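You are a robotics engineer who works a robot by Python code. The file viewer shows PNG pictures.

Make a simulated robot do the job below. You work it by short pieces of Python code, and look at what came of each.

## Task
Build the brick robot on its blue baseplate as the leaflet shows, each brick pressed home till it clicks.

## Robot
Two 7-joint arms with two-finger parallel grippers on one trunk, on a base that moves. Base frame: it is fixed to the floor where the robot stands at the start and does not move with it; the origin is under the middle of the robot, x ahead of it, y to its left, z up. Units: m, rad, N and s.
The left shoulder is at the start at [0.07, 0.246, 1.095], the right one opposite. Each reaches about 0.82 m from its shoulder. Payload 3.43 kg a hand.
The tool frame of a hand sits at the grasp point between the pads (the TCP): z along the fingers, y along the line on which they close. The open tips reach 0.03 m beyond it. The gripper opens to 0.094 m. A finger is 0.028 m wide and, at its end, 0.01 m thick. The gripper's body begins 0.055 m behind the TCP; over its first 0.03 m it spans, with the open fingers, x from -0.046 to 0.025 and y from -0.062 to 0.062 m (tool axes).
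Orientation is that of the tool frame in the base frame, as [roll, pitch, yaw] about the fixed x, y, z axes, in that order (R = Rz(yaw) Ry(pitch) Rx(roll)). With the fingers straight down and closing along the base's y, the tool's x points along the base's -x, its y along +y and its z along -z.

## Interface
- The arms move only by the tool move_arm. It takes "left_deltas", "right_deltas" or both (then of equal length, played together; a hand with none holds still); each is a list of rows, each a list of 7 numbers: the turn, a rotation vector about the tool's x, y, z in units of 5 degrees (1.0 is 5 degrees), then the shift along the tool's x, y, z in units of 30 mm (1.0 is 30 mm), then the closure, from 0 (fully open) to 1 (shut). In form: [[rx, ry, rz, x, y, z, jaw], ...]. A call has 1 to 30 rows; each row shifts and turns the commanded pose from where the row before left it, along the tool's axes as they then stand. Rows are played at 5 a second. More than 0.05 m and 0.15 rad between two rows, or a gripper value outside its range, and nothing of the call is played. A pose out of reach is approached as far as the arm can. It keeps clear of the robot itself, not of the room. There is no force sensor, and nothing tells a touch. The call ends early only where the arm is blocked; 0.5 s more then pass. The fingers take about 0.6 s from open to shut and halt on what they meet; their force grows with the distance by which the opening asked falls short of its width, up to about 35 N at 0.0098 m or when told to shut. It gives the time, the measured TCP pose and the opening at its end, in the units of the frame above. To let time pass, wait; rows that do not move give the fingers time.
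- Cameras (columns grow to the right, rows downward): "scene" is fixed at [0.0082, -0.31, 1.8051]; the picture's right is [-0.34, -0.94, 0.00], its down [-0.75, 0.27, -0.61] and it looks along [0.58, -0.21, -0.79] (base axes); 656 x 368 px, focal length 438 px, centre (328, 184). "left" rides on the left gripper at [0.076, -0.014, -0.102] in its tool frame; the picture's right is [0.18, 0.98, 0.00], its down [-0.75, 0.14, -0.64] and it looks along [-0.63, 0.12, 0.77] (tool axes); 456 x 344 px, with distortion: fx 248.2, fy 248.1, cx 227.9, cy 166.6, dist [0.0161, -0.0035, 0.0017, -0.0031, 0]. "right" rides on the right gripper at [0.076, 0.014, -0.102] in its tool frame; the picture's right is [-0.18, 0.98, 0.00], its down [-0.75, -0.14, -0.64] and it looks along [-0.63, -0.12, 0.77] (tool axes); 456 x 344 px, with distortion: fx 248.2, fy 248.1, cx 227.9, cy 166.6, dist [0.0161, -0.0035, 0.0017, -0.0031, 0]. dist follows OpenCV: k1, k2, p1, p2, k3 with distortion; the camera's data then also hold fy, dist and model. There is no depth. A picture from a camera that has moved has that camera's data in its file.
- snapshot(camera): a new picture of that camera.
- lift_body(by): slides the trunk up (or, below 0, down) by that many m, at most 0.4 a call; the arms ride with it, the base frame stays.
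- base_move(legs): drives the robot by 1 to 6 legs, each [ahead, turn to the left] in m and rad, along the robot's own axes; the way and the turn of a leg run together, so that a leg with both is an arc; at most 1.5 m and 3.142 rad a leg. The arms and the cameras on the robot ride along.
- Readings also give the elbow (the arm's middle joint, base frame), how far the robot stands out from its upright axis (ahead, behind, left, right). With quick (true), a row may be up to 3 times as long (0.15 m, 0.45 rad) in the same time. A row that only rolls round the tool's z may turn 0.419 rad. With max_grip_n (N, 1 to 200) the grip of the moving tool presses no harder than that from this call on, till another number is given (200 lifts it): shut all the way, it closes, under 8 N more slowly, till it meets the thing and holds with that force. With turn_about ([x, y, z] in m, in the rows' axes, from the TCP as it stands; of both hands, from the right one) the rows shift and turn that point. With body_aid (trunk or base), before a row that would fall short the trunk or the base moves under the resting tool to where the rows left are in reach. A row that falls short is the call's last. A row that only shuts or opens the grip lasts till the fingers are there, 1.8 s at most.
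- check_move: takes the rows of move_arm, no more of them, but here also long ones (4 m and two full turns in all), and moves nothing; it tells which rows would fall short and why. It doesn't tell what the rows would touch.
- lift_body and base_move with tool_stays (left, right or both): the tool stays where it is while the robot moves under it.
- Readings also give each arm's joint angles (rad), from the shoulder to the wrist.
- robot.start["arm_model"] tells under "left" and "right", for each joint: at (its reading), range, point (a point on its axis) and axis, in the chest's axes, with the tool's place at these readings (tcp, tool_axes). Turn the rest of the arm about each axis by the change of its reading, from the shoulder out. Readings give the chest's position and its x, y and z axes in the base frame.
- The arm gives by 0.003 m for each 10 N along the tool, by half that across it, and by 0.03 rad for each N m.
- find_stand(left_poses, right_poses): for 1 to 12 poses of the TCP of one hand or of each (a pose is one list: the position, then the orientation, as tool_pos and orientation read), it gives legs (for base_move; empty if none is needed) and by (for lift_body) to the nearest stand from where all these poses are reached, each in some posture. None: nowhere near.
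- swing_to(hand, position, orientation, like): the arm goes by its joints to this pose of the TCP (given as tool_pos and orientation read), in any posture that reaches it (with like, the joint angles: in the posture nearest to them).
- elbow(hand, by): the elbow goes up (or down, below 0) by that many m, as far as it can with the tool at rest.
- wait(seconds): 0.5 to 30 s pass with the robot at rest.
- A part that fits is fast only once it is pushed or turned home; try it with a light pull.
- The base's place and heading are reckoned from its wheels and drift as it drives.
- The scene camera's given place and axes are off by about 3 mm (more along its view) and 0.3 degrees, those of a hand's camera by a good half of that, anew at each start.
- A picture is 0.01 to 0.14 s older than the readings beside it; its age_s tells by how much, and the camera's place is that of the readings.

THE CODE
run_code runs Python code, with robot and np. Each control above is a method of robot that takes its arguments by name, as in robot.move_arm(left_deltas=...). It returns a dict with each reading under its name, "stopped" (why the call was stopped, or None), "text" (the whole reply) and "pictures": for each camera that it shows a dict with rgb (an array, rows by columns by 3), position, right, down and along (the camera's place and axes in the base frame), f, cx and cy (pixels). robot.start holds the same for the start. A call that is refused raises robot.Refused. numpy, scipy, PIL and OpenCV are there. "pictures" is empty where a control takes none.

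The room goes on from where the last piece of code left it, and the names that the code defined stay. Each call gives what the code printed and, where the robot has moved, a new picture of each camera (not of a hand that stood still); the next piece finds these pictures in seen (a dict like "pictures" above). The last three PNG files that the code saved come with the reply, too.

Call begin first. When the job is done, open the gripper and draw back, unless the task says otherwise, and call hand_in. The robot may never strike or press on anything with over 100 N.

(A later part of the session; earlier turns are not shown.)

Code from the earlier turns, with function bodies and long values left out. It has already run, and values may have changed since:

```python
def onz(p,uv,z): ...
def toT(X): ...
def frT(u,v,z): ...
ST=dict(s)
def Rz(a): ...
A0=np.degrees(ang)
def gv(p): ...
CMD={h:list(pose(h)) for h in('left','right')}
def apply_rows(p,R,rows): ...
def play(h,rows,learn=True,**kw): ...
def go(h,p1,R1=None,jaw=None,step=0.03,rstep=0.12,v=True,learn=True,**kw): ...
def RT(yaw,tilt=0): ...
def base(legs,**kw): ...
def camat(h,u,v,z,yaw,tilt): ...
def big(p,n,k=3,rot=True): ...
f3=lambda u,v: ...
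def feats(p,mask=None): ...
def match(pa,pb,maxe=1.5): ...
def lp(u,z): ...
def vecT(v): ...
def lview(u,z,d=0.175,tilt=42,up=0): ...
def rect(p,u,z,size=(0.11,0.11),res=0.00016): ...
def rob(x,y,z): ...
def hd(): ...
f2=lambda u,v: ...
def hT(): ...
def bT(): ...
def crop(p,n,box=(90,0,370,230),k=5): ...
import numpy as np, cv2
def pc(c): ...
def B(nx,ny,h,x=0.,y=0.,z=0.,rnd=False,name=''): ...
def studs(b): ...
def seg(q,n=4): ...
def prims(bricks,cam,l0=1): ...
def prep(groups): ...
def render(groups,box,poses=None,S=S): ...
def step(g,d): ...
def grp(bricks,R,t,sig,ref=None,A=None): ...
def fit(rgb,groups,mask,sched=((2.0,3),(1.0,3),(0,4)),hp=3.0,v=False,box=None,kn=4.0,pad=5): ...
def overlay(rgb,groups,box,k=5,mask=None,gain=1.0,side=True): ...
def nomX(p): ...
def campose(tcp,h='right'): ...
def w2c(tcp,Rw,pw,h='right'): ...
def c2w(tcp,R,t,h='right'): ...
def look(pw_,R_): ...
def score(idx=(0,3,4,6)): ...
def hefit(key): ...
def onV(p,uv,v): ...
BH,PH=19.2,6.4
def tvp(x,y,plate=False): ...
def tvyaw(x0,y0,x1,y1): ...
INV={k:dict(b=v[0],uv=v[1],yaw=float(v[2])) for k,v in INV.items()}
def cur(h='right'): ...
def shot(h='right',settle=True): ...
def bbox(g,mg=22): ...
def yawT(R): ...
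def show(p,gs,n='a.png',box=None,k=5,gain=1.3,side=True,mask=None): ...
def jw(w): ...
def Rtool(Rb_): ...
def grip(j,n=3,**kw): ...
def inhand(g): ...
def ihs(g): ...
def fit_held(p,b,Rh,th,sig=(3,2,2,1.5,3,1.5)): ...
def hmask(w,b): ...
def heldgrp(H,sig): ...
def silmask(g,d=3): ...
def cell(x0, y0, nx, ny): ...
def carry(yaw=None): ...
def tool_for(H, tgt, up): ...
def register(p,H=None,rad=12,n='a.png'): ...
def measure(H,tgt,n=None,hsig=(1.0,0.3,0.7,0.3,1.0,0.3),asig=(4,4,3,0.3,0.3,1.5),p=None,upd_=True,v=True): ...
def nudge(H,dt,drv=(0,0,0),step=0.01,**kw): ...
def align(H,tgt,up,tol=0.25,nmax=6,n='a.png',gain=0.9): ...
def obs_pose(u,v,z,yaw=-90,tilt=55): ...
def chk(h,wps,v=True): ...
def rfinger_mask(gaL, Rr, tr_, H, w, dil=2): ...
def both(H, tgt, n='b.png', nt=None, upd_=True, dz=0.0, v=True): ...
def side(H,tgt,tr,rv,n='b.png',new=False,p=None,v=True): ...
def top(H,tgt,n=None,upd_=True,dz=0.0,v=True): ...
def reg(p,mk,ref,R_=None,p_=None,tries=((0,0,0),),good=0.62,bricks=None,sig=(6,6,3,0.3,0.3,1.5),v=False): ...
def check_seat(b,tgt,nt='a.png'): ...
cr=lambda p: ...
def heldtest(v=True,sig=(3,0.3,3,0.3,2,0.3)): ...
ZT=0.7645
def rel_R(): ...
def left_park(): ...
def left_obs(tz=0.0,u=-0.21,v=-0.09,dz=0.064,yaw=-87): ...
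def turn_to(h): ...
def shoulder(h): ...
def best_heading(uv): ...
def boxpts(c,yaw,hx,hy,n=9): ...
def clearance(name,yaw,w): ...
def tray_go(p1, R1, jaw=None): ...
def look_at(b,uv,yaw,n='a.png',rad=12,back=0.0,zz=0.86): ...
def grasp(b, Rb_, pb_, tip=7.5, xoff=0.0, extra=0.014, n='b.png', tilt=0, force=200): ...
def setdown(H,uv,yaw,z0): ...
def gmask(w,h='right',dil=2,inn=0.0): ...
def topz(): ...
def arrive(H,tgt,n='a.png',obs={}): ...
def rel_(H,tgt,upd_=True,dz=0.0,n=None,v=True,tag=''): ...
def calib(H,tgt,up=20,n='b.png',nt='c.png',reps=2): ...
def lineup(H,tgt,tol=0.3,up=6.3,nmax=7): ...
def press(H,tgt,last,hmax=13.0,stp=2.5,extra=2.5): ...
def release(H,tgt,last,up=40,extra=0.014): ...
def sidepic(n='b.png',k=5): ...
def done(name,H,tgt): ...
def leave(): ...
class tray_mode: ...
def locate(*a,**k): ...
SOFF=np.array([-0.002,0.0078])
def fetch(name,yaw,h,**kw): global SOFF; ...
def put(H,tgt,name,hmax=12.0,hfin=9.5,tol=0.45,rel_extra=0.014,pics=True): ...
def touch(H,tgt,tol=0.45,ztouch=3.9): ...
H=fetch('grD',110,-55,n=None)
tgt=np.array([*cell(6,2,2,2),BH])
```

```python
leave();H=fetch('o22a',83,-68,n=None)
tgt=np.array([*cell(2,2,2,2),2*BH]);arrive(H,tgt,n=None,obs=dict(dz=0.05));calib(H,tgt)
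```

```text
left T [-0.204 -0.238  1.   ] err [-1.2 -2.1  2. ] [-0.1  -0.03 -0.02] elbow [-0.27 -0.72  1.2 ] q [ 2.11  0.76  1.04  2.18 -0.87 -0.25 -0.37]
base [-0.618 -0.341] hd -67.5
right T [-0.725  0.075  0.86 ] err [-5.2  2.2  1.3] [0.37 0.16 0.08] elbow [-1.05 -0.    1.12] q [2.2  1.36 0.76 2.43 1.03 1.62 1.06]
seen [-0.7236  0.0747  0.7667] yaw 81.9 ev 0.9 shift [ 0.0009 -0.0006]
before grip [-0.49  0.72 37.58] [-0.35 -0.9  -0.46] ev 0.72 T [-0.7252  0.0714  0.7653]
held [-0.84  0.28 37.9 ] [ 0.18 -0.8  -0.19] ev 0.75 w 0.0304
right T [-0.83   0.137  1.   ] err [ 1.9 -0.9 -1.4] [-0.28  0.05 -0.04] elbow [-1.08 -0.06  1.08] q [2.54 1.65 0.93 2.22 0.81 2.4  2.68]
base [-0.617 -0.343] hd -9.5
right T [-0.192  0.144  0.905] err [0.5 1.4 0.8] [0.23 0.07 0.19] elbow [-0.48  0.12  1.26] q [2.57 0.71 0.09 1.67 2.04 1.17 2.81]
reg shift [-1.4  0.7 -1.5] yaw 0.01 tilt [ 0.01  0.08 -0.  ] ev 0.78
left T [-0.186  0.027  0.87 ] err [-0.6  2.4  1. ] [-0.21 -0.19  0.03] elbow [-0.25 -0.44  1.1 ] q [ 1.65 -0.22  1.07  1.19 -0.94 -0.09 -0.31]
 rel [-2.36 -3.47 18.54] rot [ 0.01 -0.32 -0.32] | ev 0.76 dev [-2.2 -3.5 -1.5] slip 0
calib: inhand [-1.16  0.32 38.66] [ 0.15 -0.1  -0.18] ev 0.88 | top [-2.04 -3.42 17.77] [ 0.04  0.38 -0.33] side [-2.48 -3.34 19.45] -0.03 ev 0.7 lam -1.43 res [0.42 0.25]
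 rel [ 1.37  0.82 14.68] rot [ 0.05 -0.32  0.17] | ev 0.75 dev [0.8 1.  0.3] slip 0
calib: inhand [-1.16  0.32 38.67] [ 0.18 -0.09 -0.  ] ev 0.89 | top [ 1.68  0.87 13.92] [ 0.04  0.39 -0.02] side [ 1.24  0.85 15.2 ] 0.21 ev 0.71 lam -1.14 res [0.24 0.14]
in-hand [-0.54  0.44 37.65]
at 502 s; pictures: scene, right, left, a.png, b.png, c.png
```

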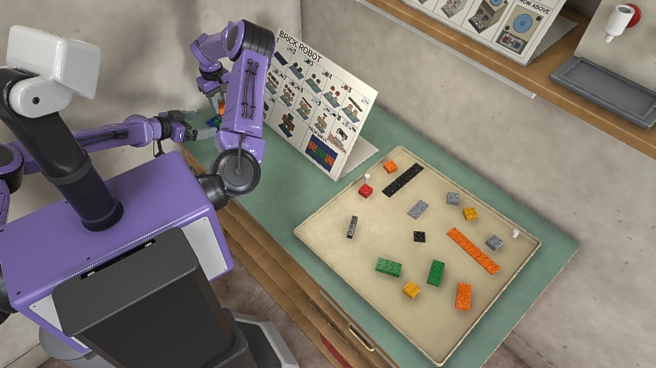

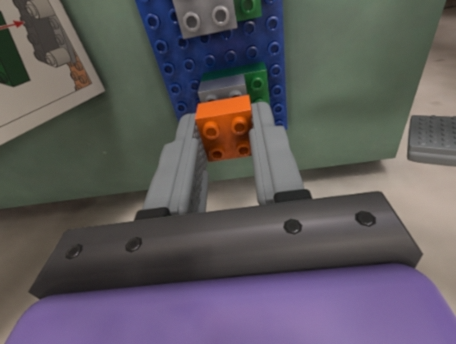

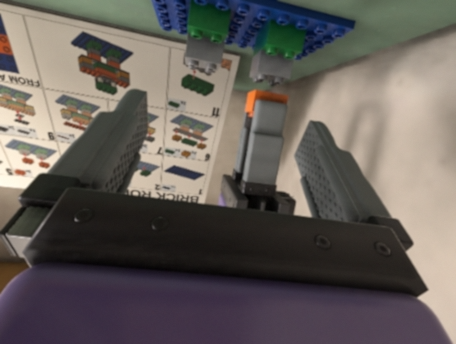

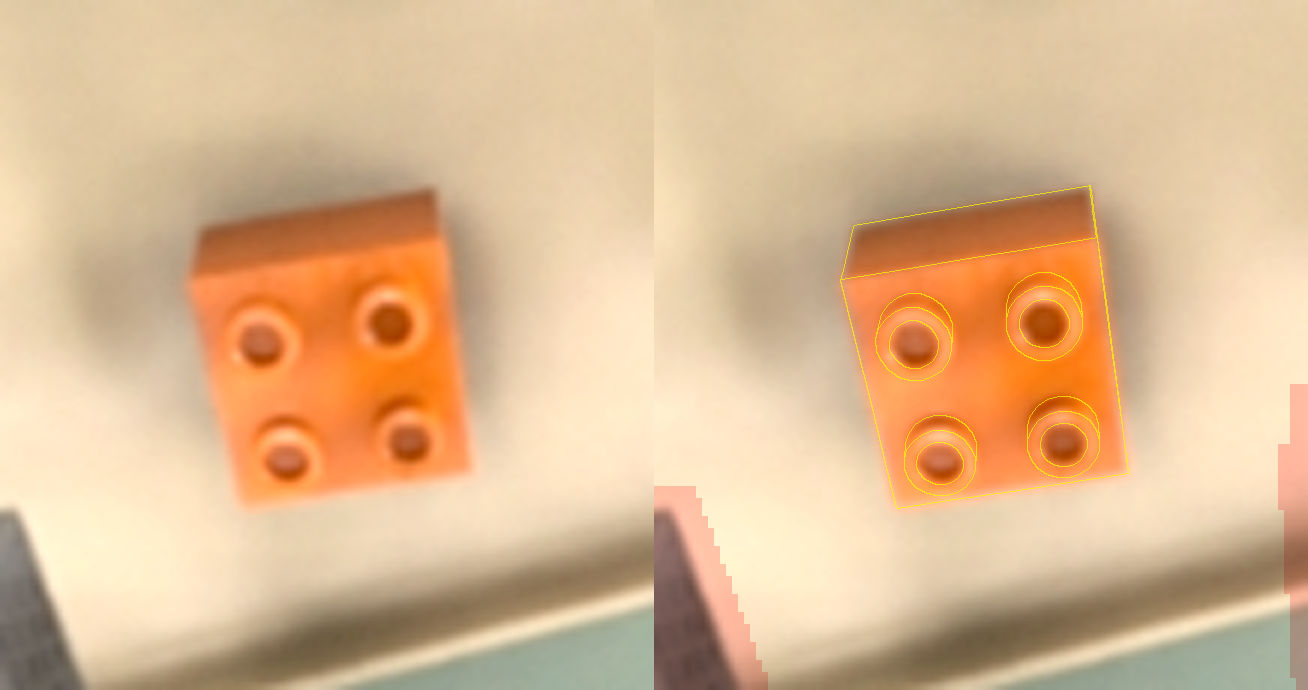

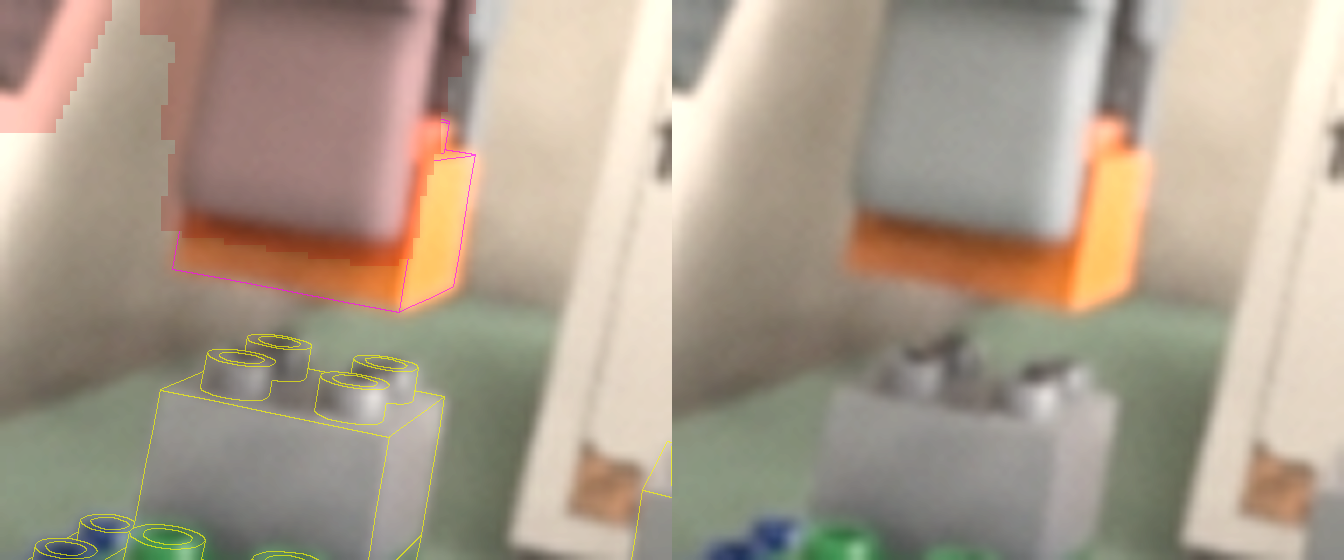

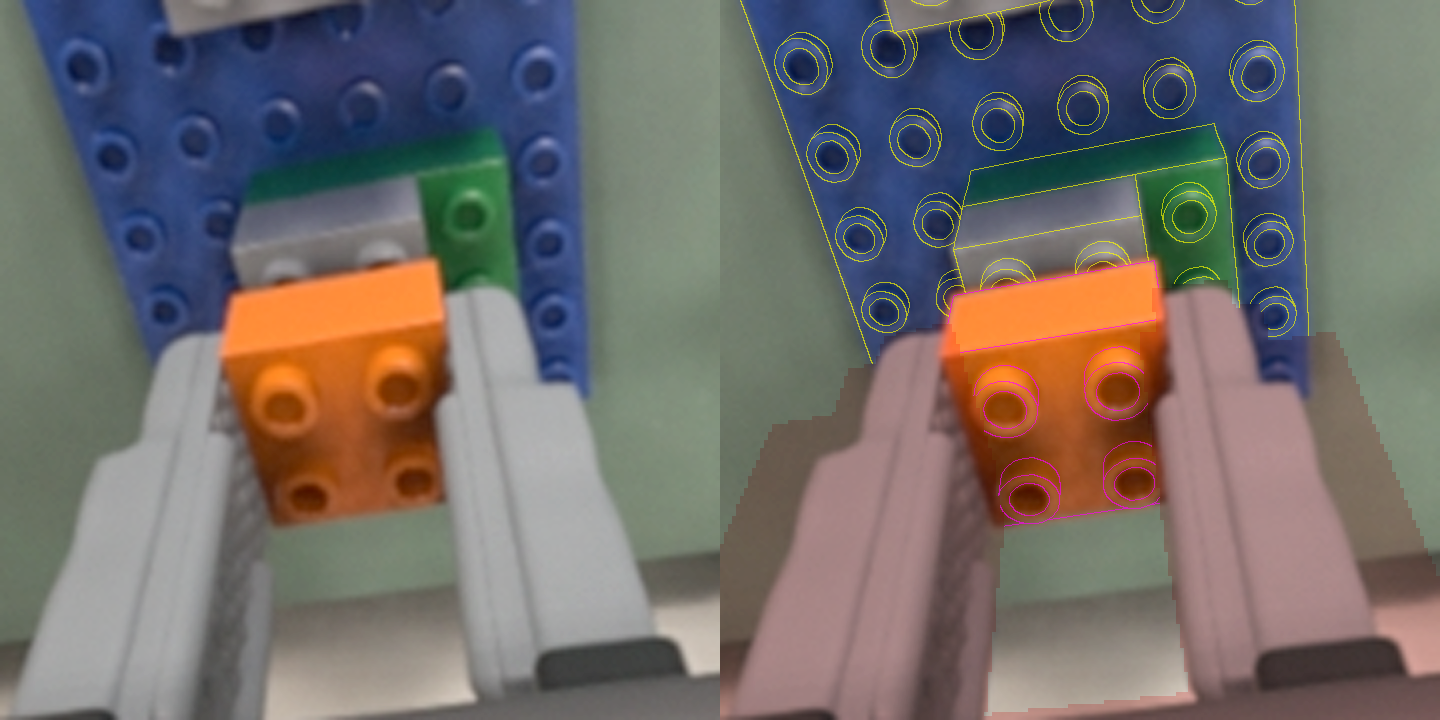

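```python
put(H,tgt,'o22a')
```

```text
al rel [-0.92  1.53  6.95] rot [0.   0.46 0.1 ] | ev 0.77 dev [-1.   1.5  0.2] slip 0.02
  al rel [-0.3   1.45  6.32] rot [-0.31  0.05  0.08] | ev 0.76 dev [-0.1  1.  -0.1] slip 0.01
  al rel [0.35 0.49 6.67] rot [-0.35  0.06  0.1 ] | ev 0.76 dev [0.4 0.1 0.4] slip -0.01
  touch rel [-0.28 -0.79  4.3 ] rot [-0.29  0.08  0.05] | ev 0.76 dev [-0.4 -1.  -0.3] slip 0.1
  touch rel [ 0.47 -0.24  4.1 ] rot [-0.3   0.05  0.06] | ev 0.76 dev [ 0.2 -0.9 -0.5] slip 0.01
  touch rel [-0.19  0.28  4.8 ] rot [-0.32  0.06  0.07] | ev 0.76 dev [-0.2 -0.5  0.2] slip 0.01
  touch rel [-0.1  -0.17  3.6 ] rot [-0.3   0.01 -0.04] | ev 0.76 dev [-0.2 -0.9  0.8] slip 0.11
  press rel [-0.13 -0.19  3.15] rot [-0.36 -0.25  0.04] | ev 0.76 dev [-0.2 -0.9  2.9] slip 0.13
  press rel [-0.09 -0.2   2.8 ] rot [-0.31 -0.2   0.01] | ev 0.76 dev [-0.2 -0.9  5. ] slip 0.15
  press rel [-0.02 -0.23  0.07] rot [-0.25 -0.09 -0.01] | ev 0.77 dev [-0.1 -0.9  4.8] slip 0.03
  press rel [ 0.02 -0.21  0.02] rot [-0.3  -0.04 -0.03] | ev 0.77 dev [-0.1 -0.9  7.2] slip 0.02
  final rel [ 0.02 -0.19  0.02] rot [-0.33 -0.04 -0.03] | ev 0.77 dev [-0.1 -0.9  9.5] slip 0.01
seat: rel [ 0.09 -0.14 -0.79] -> z if x=0: -0.6 rot [ 0.09 -0.16  0.07] ev 0.82
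at 521 s; pictures: scene, right, a.png, b.png
```

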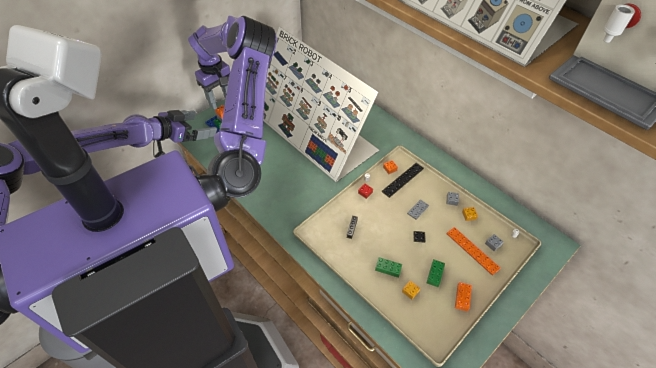

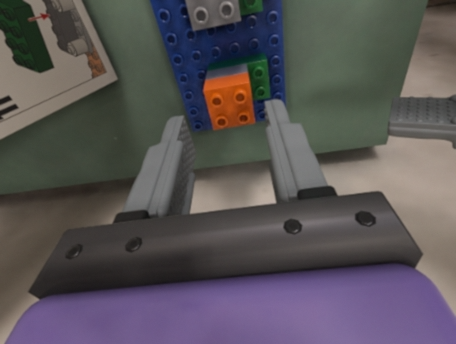

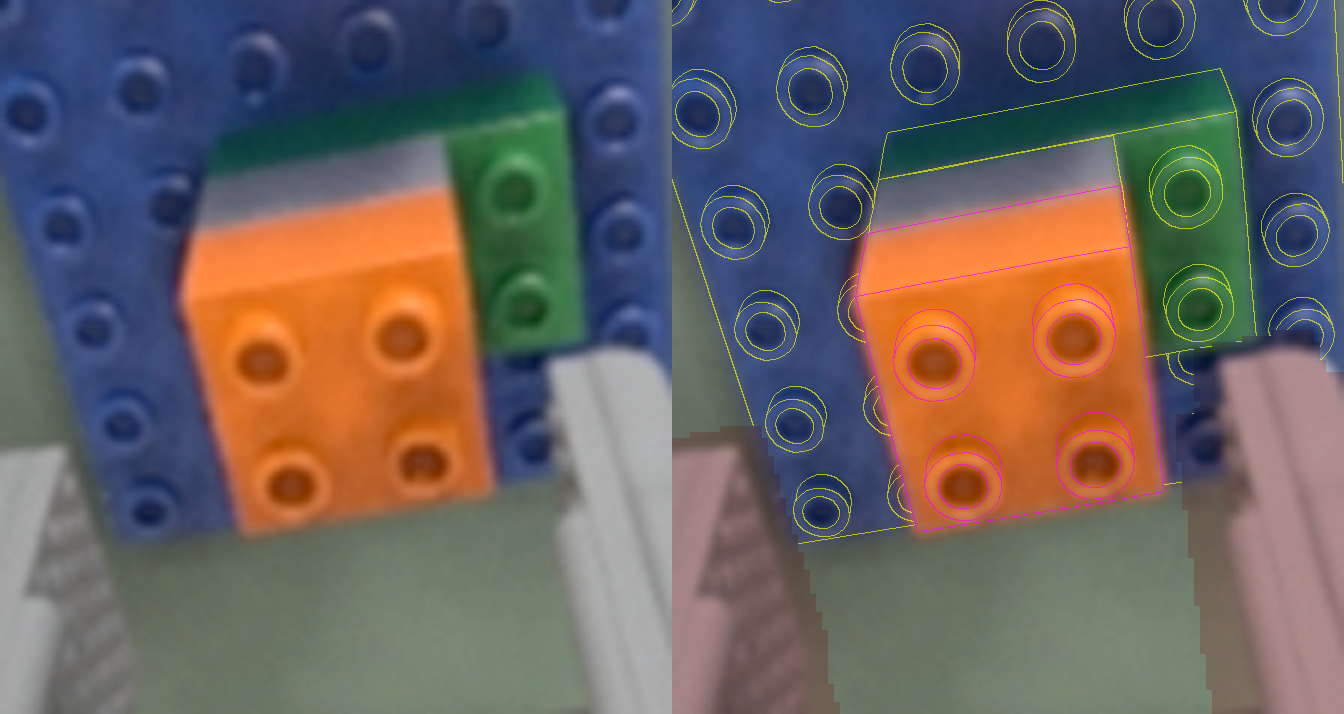

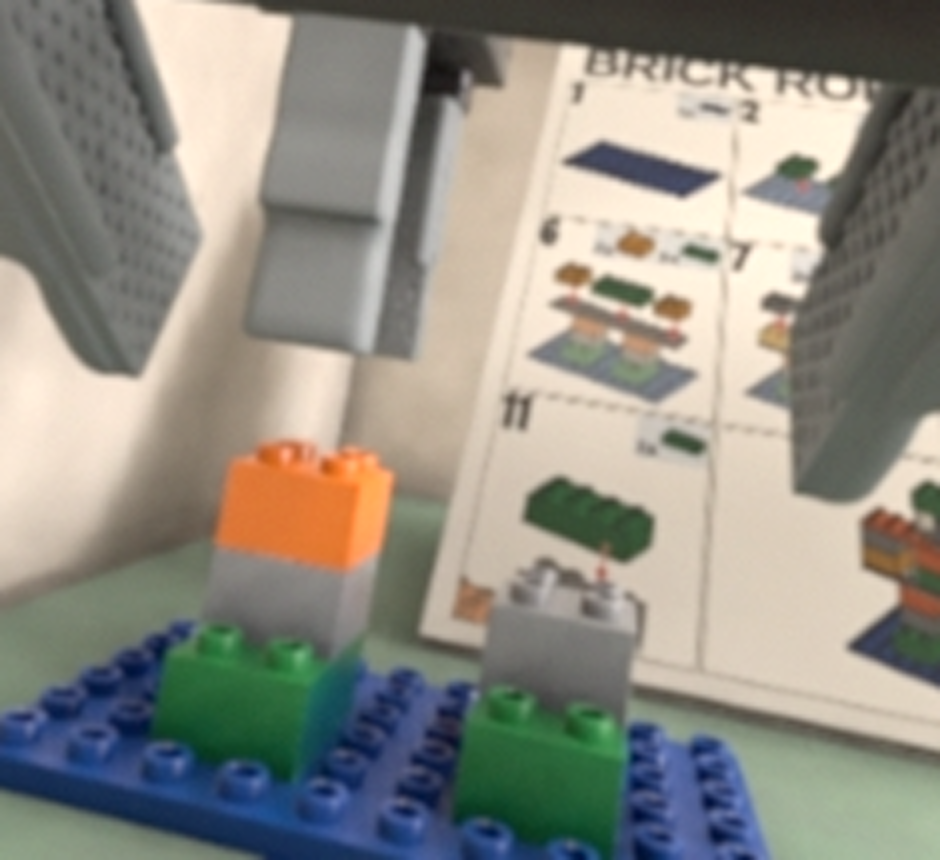

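```python
leave();turn_to(-40);it=INV['o22b'];print(SOFF)
Rb,pb,o=look_at(it['b'],it['uv']+SOFF,-14,back=0.04,zz=0.87,rad=15)
p=shot();big(p,'b.png',3,False)
```

```text
left T [-0.203 -0.242  1.   ] err [-2.2  2.   1.6] [-0.18 -0.14  0.09] elbow [-0.28 -0.72  1.19] q [ 2.07  0.79  1.07  2.19 -0.93 -0.27 -0.33]
base [-0.617 -0.343] hd -39.4
[-0.002   0.0075]
right T [-0.697  0.382  0.87 ] err [2.1 0.9 0.2] [ 0.08 -0.22  0.37] elbow [-0.9   0.12  1.07] q [2.41 1.7  0.72 1.53 0.87 1.89 1.96]
seen [-0.659   0.3878  0.766 ] yaw -16.4 ev 0.85 shift [-0.001  -0.0037]
at 534 s; pictures: scene, right, left, a.png, b.png
```

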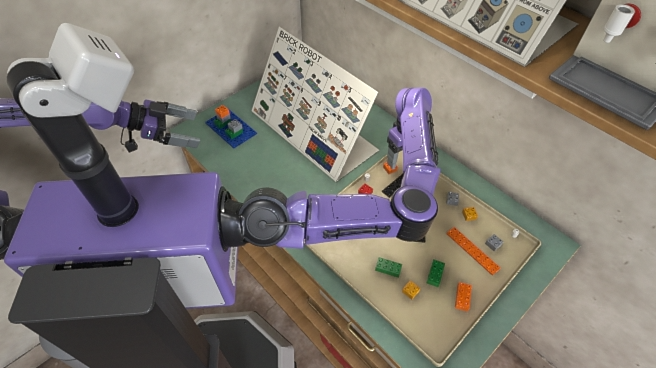

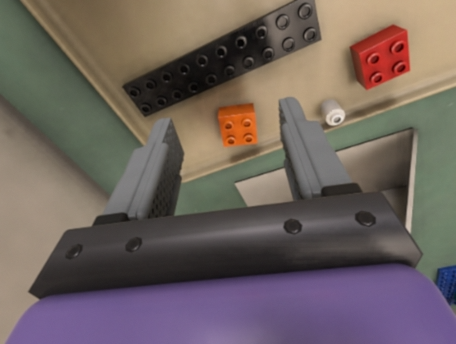

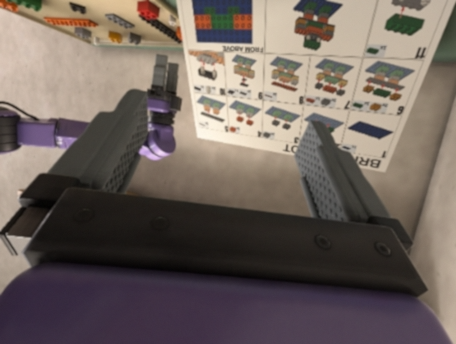

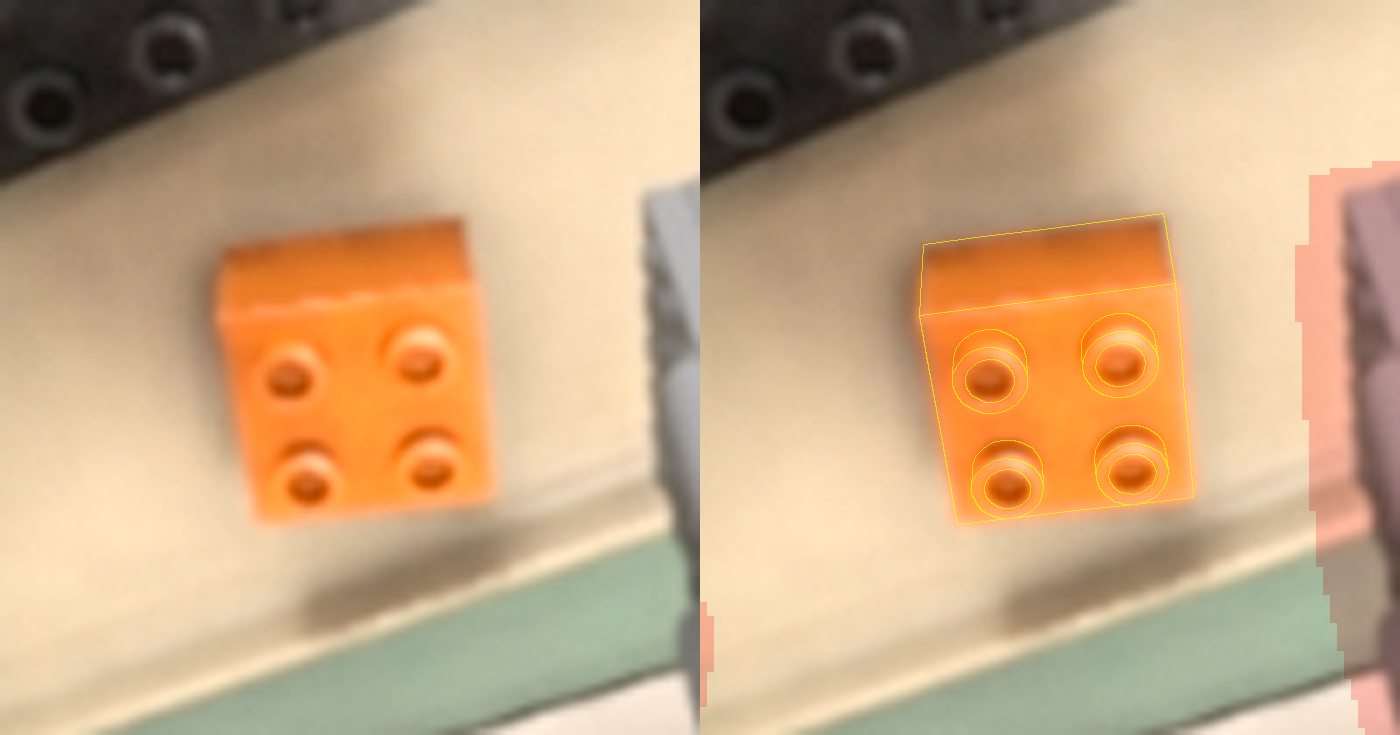

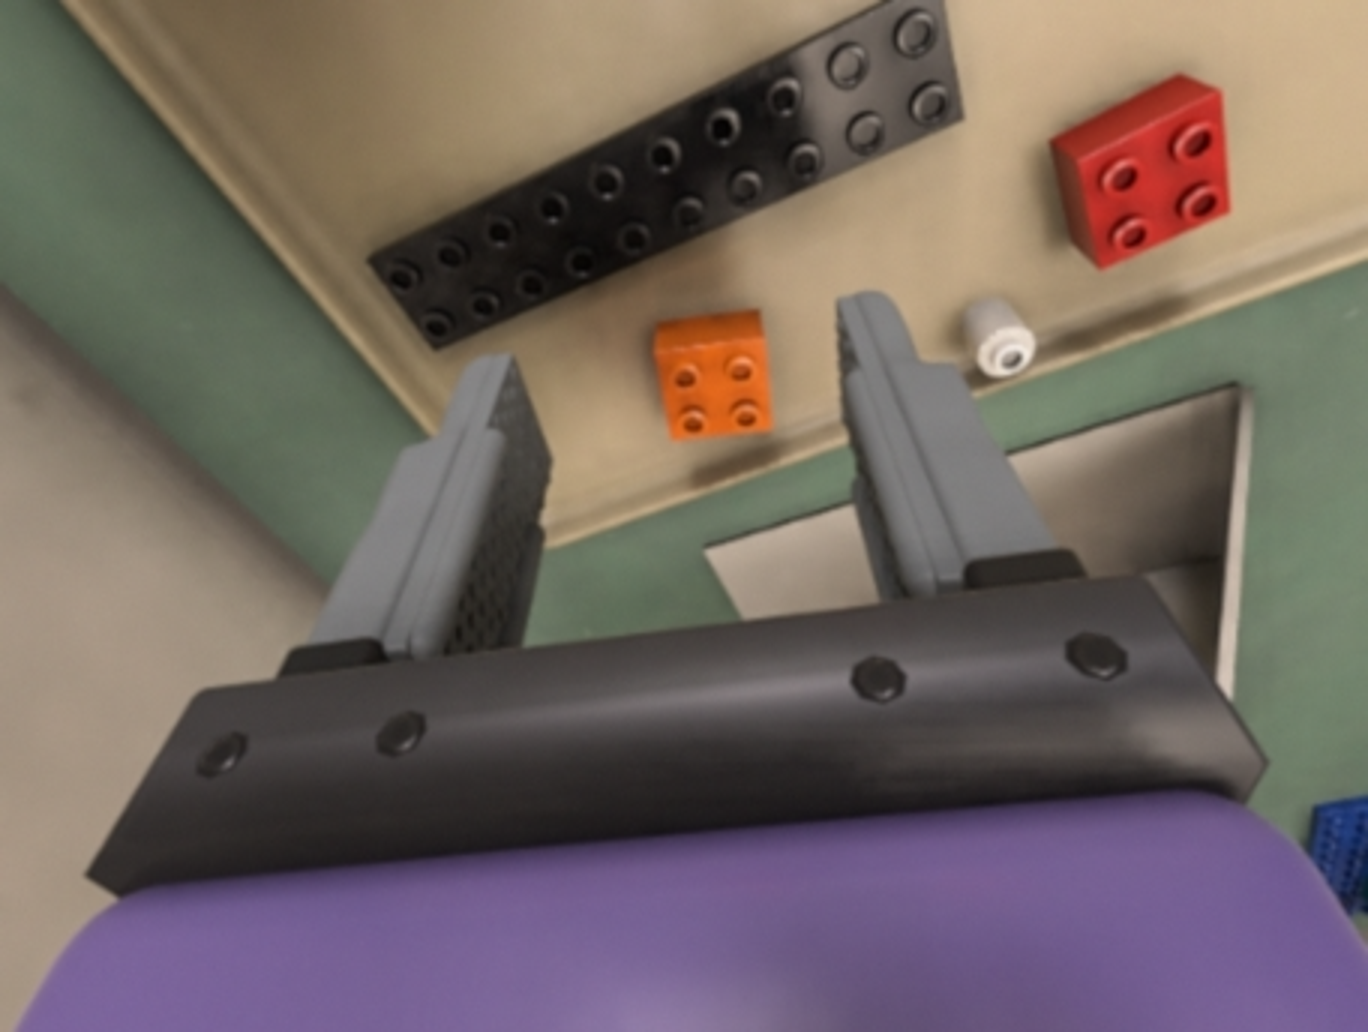

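```python
pc_=dict(p);Rc_,tc_=campose(p['cmd']);pc_.update(position=tc_/1000,right=Rc_[:,0],down=Rc_[:,1],along=Rc_[:,2])
for nm,uv,z in [('leaflet front',(1245,385),0.761),('foot back',(705,549),0.761),('rim top',(1300,287),0.776),('rim top',(600,533),0.776),('rim foot',(1300,245),0.765),('rim foot',(600,490),0.765)]:
    print(nm,toT(onz(pc_,f3(*uv),z)).round(4))
for nme,yw in (('k210',-91),('wA',0),('red',2)):
    i2=INV[nme];R2,p2,g2,o2=locate(p,[i2['b']],Rz(A0+yw),frT(*(i2['uv']+SOFF),ZT),rad=9,stp=3,sig=(10,10,1.0,0.2,0.2,0.01 if nme=='wA' else 6),key='cmd',nbest=3);print(nme,toT(p2),yawT(R2),o2['ev'],toT(p2)[:2]-i2['uv'])
    if nme=='wA': show(p,[g2],'a.png')
print(ST['stands out'])
```

```text
leaflet front [-0.575   0.2328  0.761 ]
foot back [-0.5801  0.4249  0.761 ]
rim top [-0.6173  0.2278  0.776 ]
rim top [-0.6163  0.4507  0.776 ]
rim foot [-0.623   0.2219  0.765 ]
rim foot [-0.6264  0.4463  0.765 ]
k210 [-0.7142  0.3828  0.7657] -90.48748534667389 0.5316319420247169 [-0.0015  0.0047]
wA [-0.6356  0.3072  0.764 ] 1.1682336264584592e-05 0.8696565464558208 [-0.0026  0.0022]
red [-0.6687  0.2676  0.7673] 4.479300818474343 0.8822740178121415 [-0.0037  0.0046]
[0.487, 0.272, 0.508, 0.669]
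at 534 s; pictures: a.png
```

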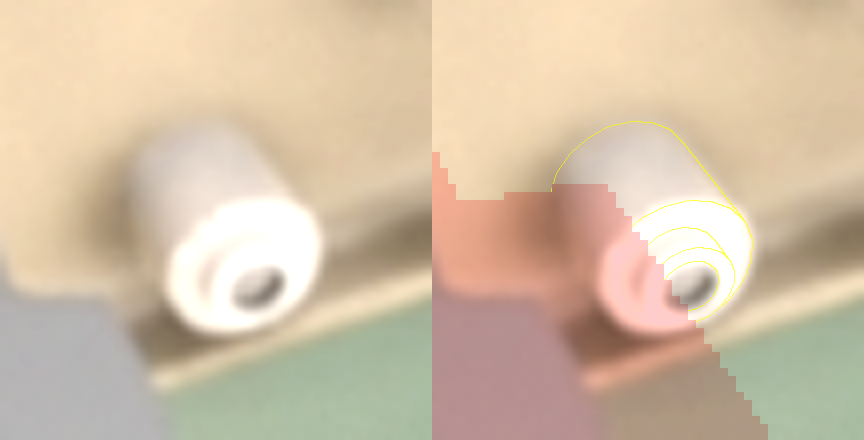

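```python
def carry(yaw=None):
    p0,R0=CMD['right'];t=toT(p0)
    if p0[2]<0.92: go('right',[p0[0],p0[1],0.92],learn=False,v=False)
    if t[1]>0.22 and -0.85<t[0]<-0.5:
        if t[0]>-0.72: go('right',frT(-0.72,t[1]-0.02,0.92),v=False)
        go('right',frT(min(t[0],-0.73),0.20,0.95),v=False)
    return go('right',rob(0.36,-0.38,1.0),RT(hT()+9 if yaw is None else yaw))
H=grasp(it['b'],Rb,pb,tip=7.5,n=None)
tgt=np.array([*cell(6,2,2,2),2*BH]);arrive(H,tgt,n=None,obs=dict(dz=0.05));calib(H,tgt)
```

```text
before grip [-0.85  0.08 36.82] [-0.22 -0.9   0.21] ev 0.69 T [-0.6556  0.3871  0.7656]
held [-0.97  0.1  36.65] [0.17 0.03 0.24] ev 0.79 w 0.0303
right T [-0.58   0.179  1.   ] err [-2.4  1.1 -0.3] [ 0.07 -0.18 -0.21] elbow [-0.9   0.13  1.08] q [2.57 1.67 0.91 2.23 0.8  2.41 2.68]
base [-0.619 -0.344] hd -9.7
right T [-0.233  0.141  0.924] err [ 0.4  2.2 -1.1] [ 0.   -0.1   0.14] elbow [-0.53  0.13  1.27] q [2.77 0.8  0.   1.83 1.92 1.2  2.84]
reg shift [-0.4 -1.1 -1.6] yaw 0.13 tilt [ 0.32  0.43 -0.  ] ev 0.79
left T [-0.185  0.026  0.87 ] err [1.  1.5 0.8] [ 0.3  -0.18  0.09] elbow [-0.25 -0.44  1.1 ] q [ 1.64 -0.21  1.07  1.18 -0.96 -0.1  -0.29]
 rel [-0.83 -0.28 20.57] rot [ 0.27 -0.03 -0.24] | ev 0.78 dev [-0.8 -0.2  0.6] slip 0
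calib: inhand [-1.17  0.3  37.  ] [0.18 0.4  0.29] ev 0.89 | top [-0.63 -0.08 20.22] [ 0.26  0.34 -0.28] side [-2.34 -0.18 21.22] 0.38 ev 0.66 lam -1.48 res [-0.79 -0.49]
 rel [ 1.07  1.12 14.2 ] rot [ 0.15 -0.09  0.24] | ev 0.78 dev [0.4 1.5 0.3] slip 0
calib: inhand [-1.3   0.27 37.21] [0.13 0.29 0.2 ] ev 0.89 | top [ 1.39  1.3  13.64] [0.18 0.17 0.28] side [ 1.5   1.29 14.84] -0.33 ev 0.71 lam -0.81 res [0.62 0.39]
in-hand [-0.66  0.39 36.18]
at 562 s; pictures: scene, right, left, b.png, c.png
```

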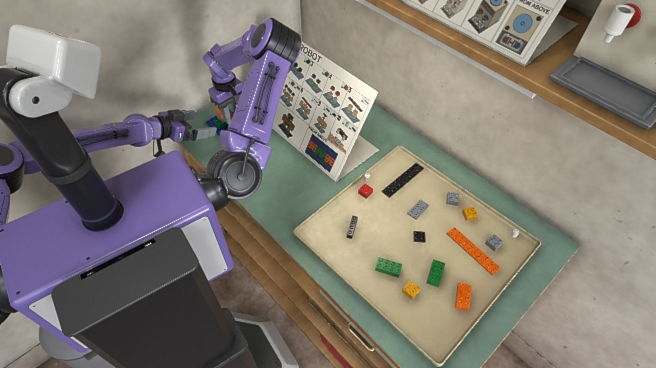

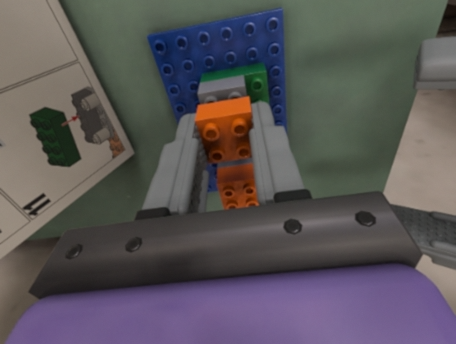

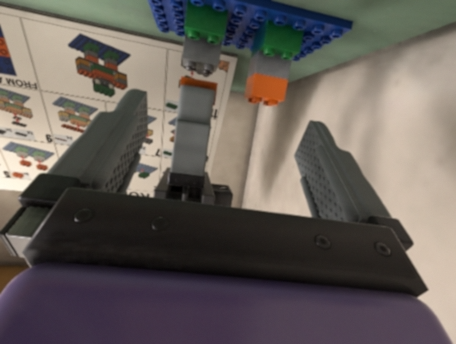

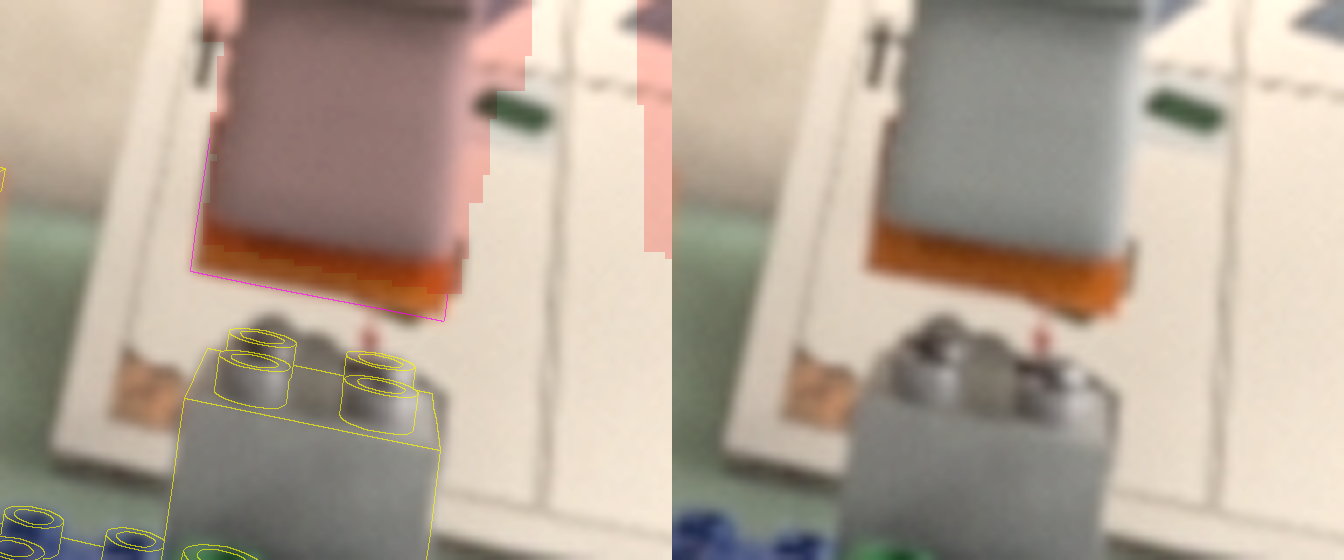

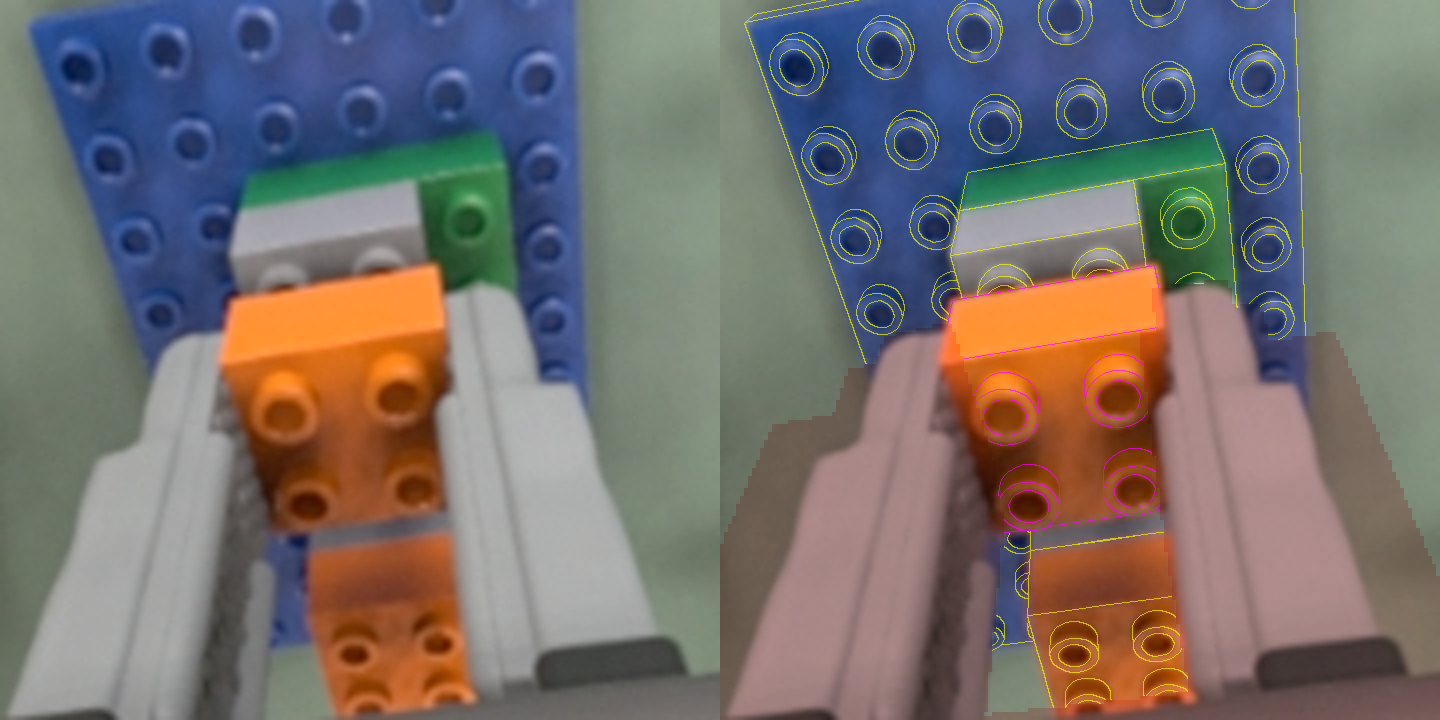

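```python
put(H,tgt,'o22b')
```

```text
al rel [-0.28 -0.07  6.88] rot [0.28 0.55 0.26] | ev 0.76 dev [-0.4 -0.1  0.2] slip 0.04
  touch rel [-0.57 -0.15  5.01] rot [0.32 0.69 0.24] | ev 0.76 dev [-0.5 -0.1  0.4] slip 0.03
  touch rel [-0.05 -0.21  3.68] rot [0.33 0.69 0.21] | ev 0.76 dev [-0.3 -0.3  1.2] slip 0.04
  press rel [-0.07 -0.21  3.06] rot [0.3  0.5  0.16] | ev 0.75 dev [-0.3 -0.3  3.1] slip 0.05
  press rel [-0.06 -0.21  1.32] rot [0.27 0.39 0.19] | ev 0.74 dev [-0.3 -0.3  3.8] slip 0.08
  press rel [-0.01 -0.22  0.04] rot [0.17 0.34 0.16] | ev 0.74 dev [-0.2 -0.3  5.1] slip 0.03
  press rel [ 0.01 -0.18 -0.  ] rot [0.09 0.17 0.17] | ev 0.74 dev [-0.2 -0.2  7.5] slip 0.05
  final rel [-0.01 -0.2   0.02] rot [0.15 0.13 0.19] | ev 0.74 dev [-0.2 -0.3  9.5] slip 0.06
seat: rel [ 0.09 -0.22  0.06] -> z if x=0: 0.25 rot [0.22 0.06 0.32] ev 0.8
at 576 s; pictures: scene, right, a.png, b.png
```

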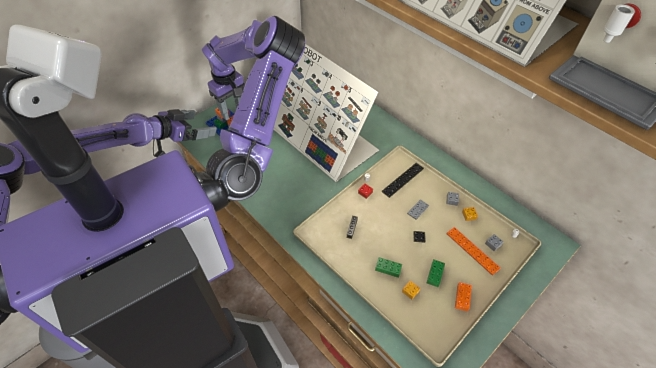

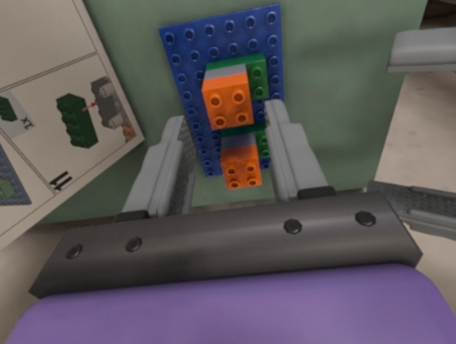

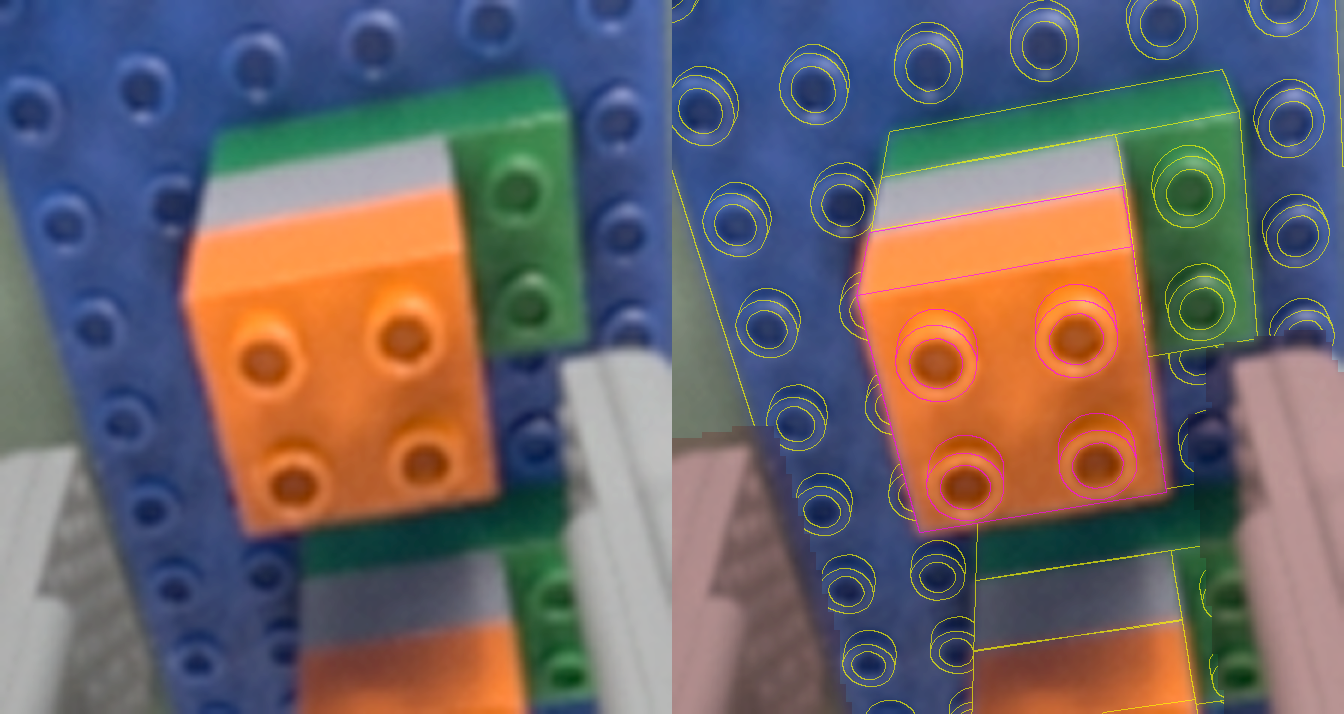

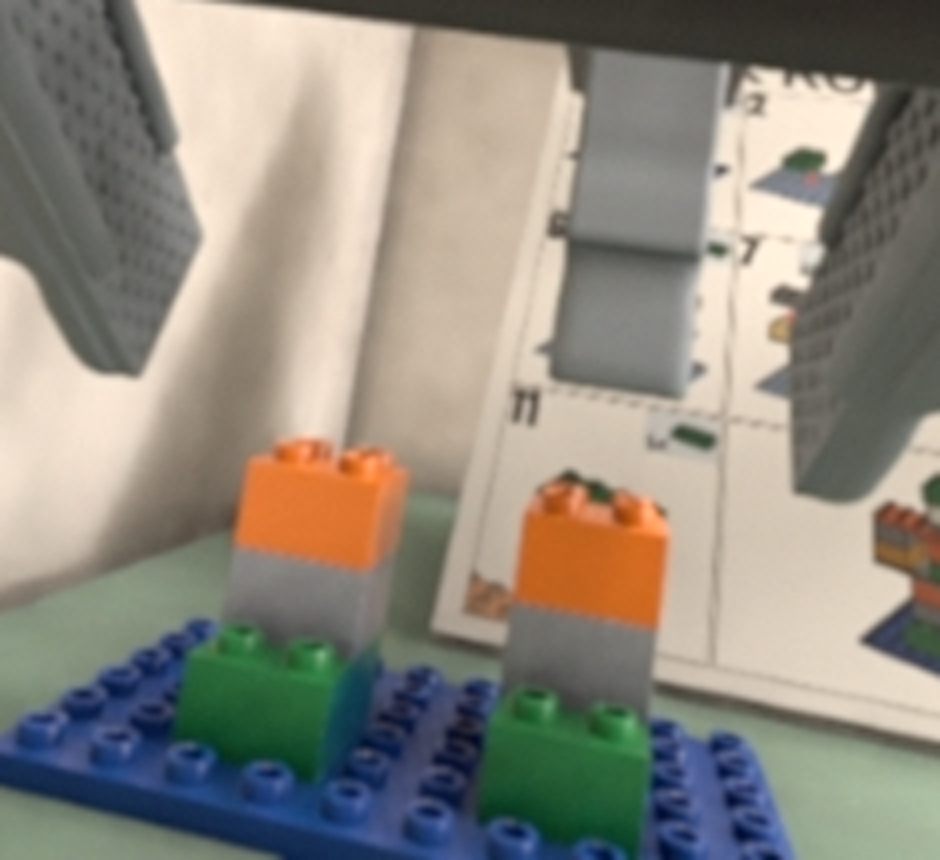

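```python
leave();turn_to(-42);it=INV['k210'];SOFF=np.array([-0.002,0.005])
go('right',frT(-0.74,0.2,0.95),RT(20),v=False)
Rb,pb,o=look_at(it['b'],it['uv']+SOFF,89.5,back=0.02,zz=0.87,rad=9)
```

```text
left T [-0.205 -0.242  1.   ] err [-0.8  0.2 -1.2] [-0.03 -0.04  0.21] elbow [-0.28 -0.72  1.19] q [ 2.09  0.78  1.05  2.19 -0.91 -0.26 -0.35]
base [-0.617 -0.34 ] hd -42.1
right T [-0.715  0.403  0.87 ] err [-0.1 -0.6 -0.6] [-0.06  0.14  0.11] elbow [-0.9   0.13  1.09] q [1.94 1.56 1.09 1.4  1.04 1.76 0.14]
seen [-0.7137  0.3842  0.7658] yaw 89.5 ev 0.28 shift [0.001 0.001]
at 592 s; pictures: scene, right, left, a.png
```

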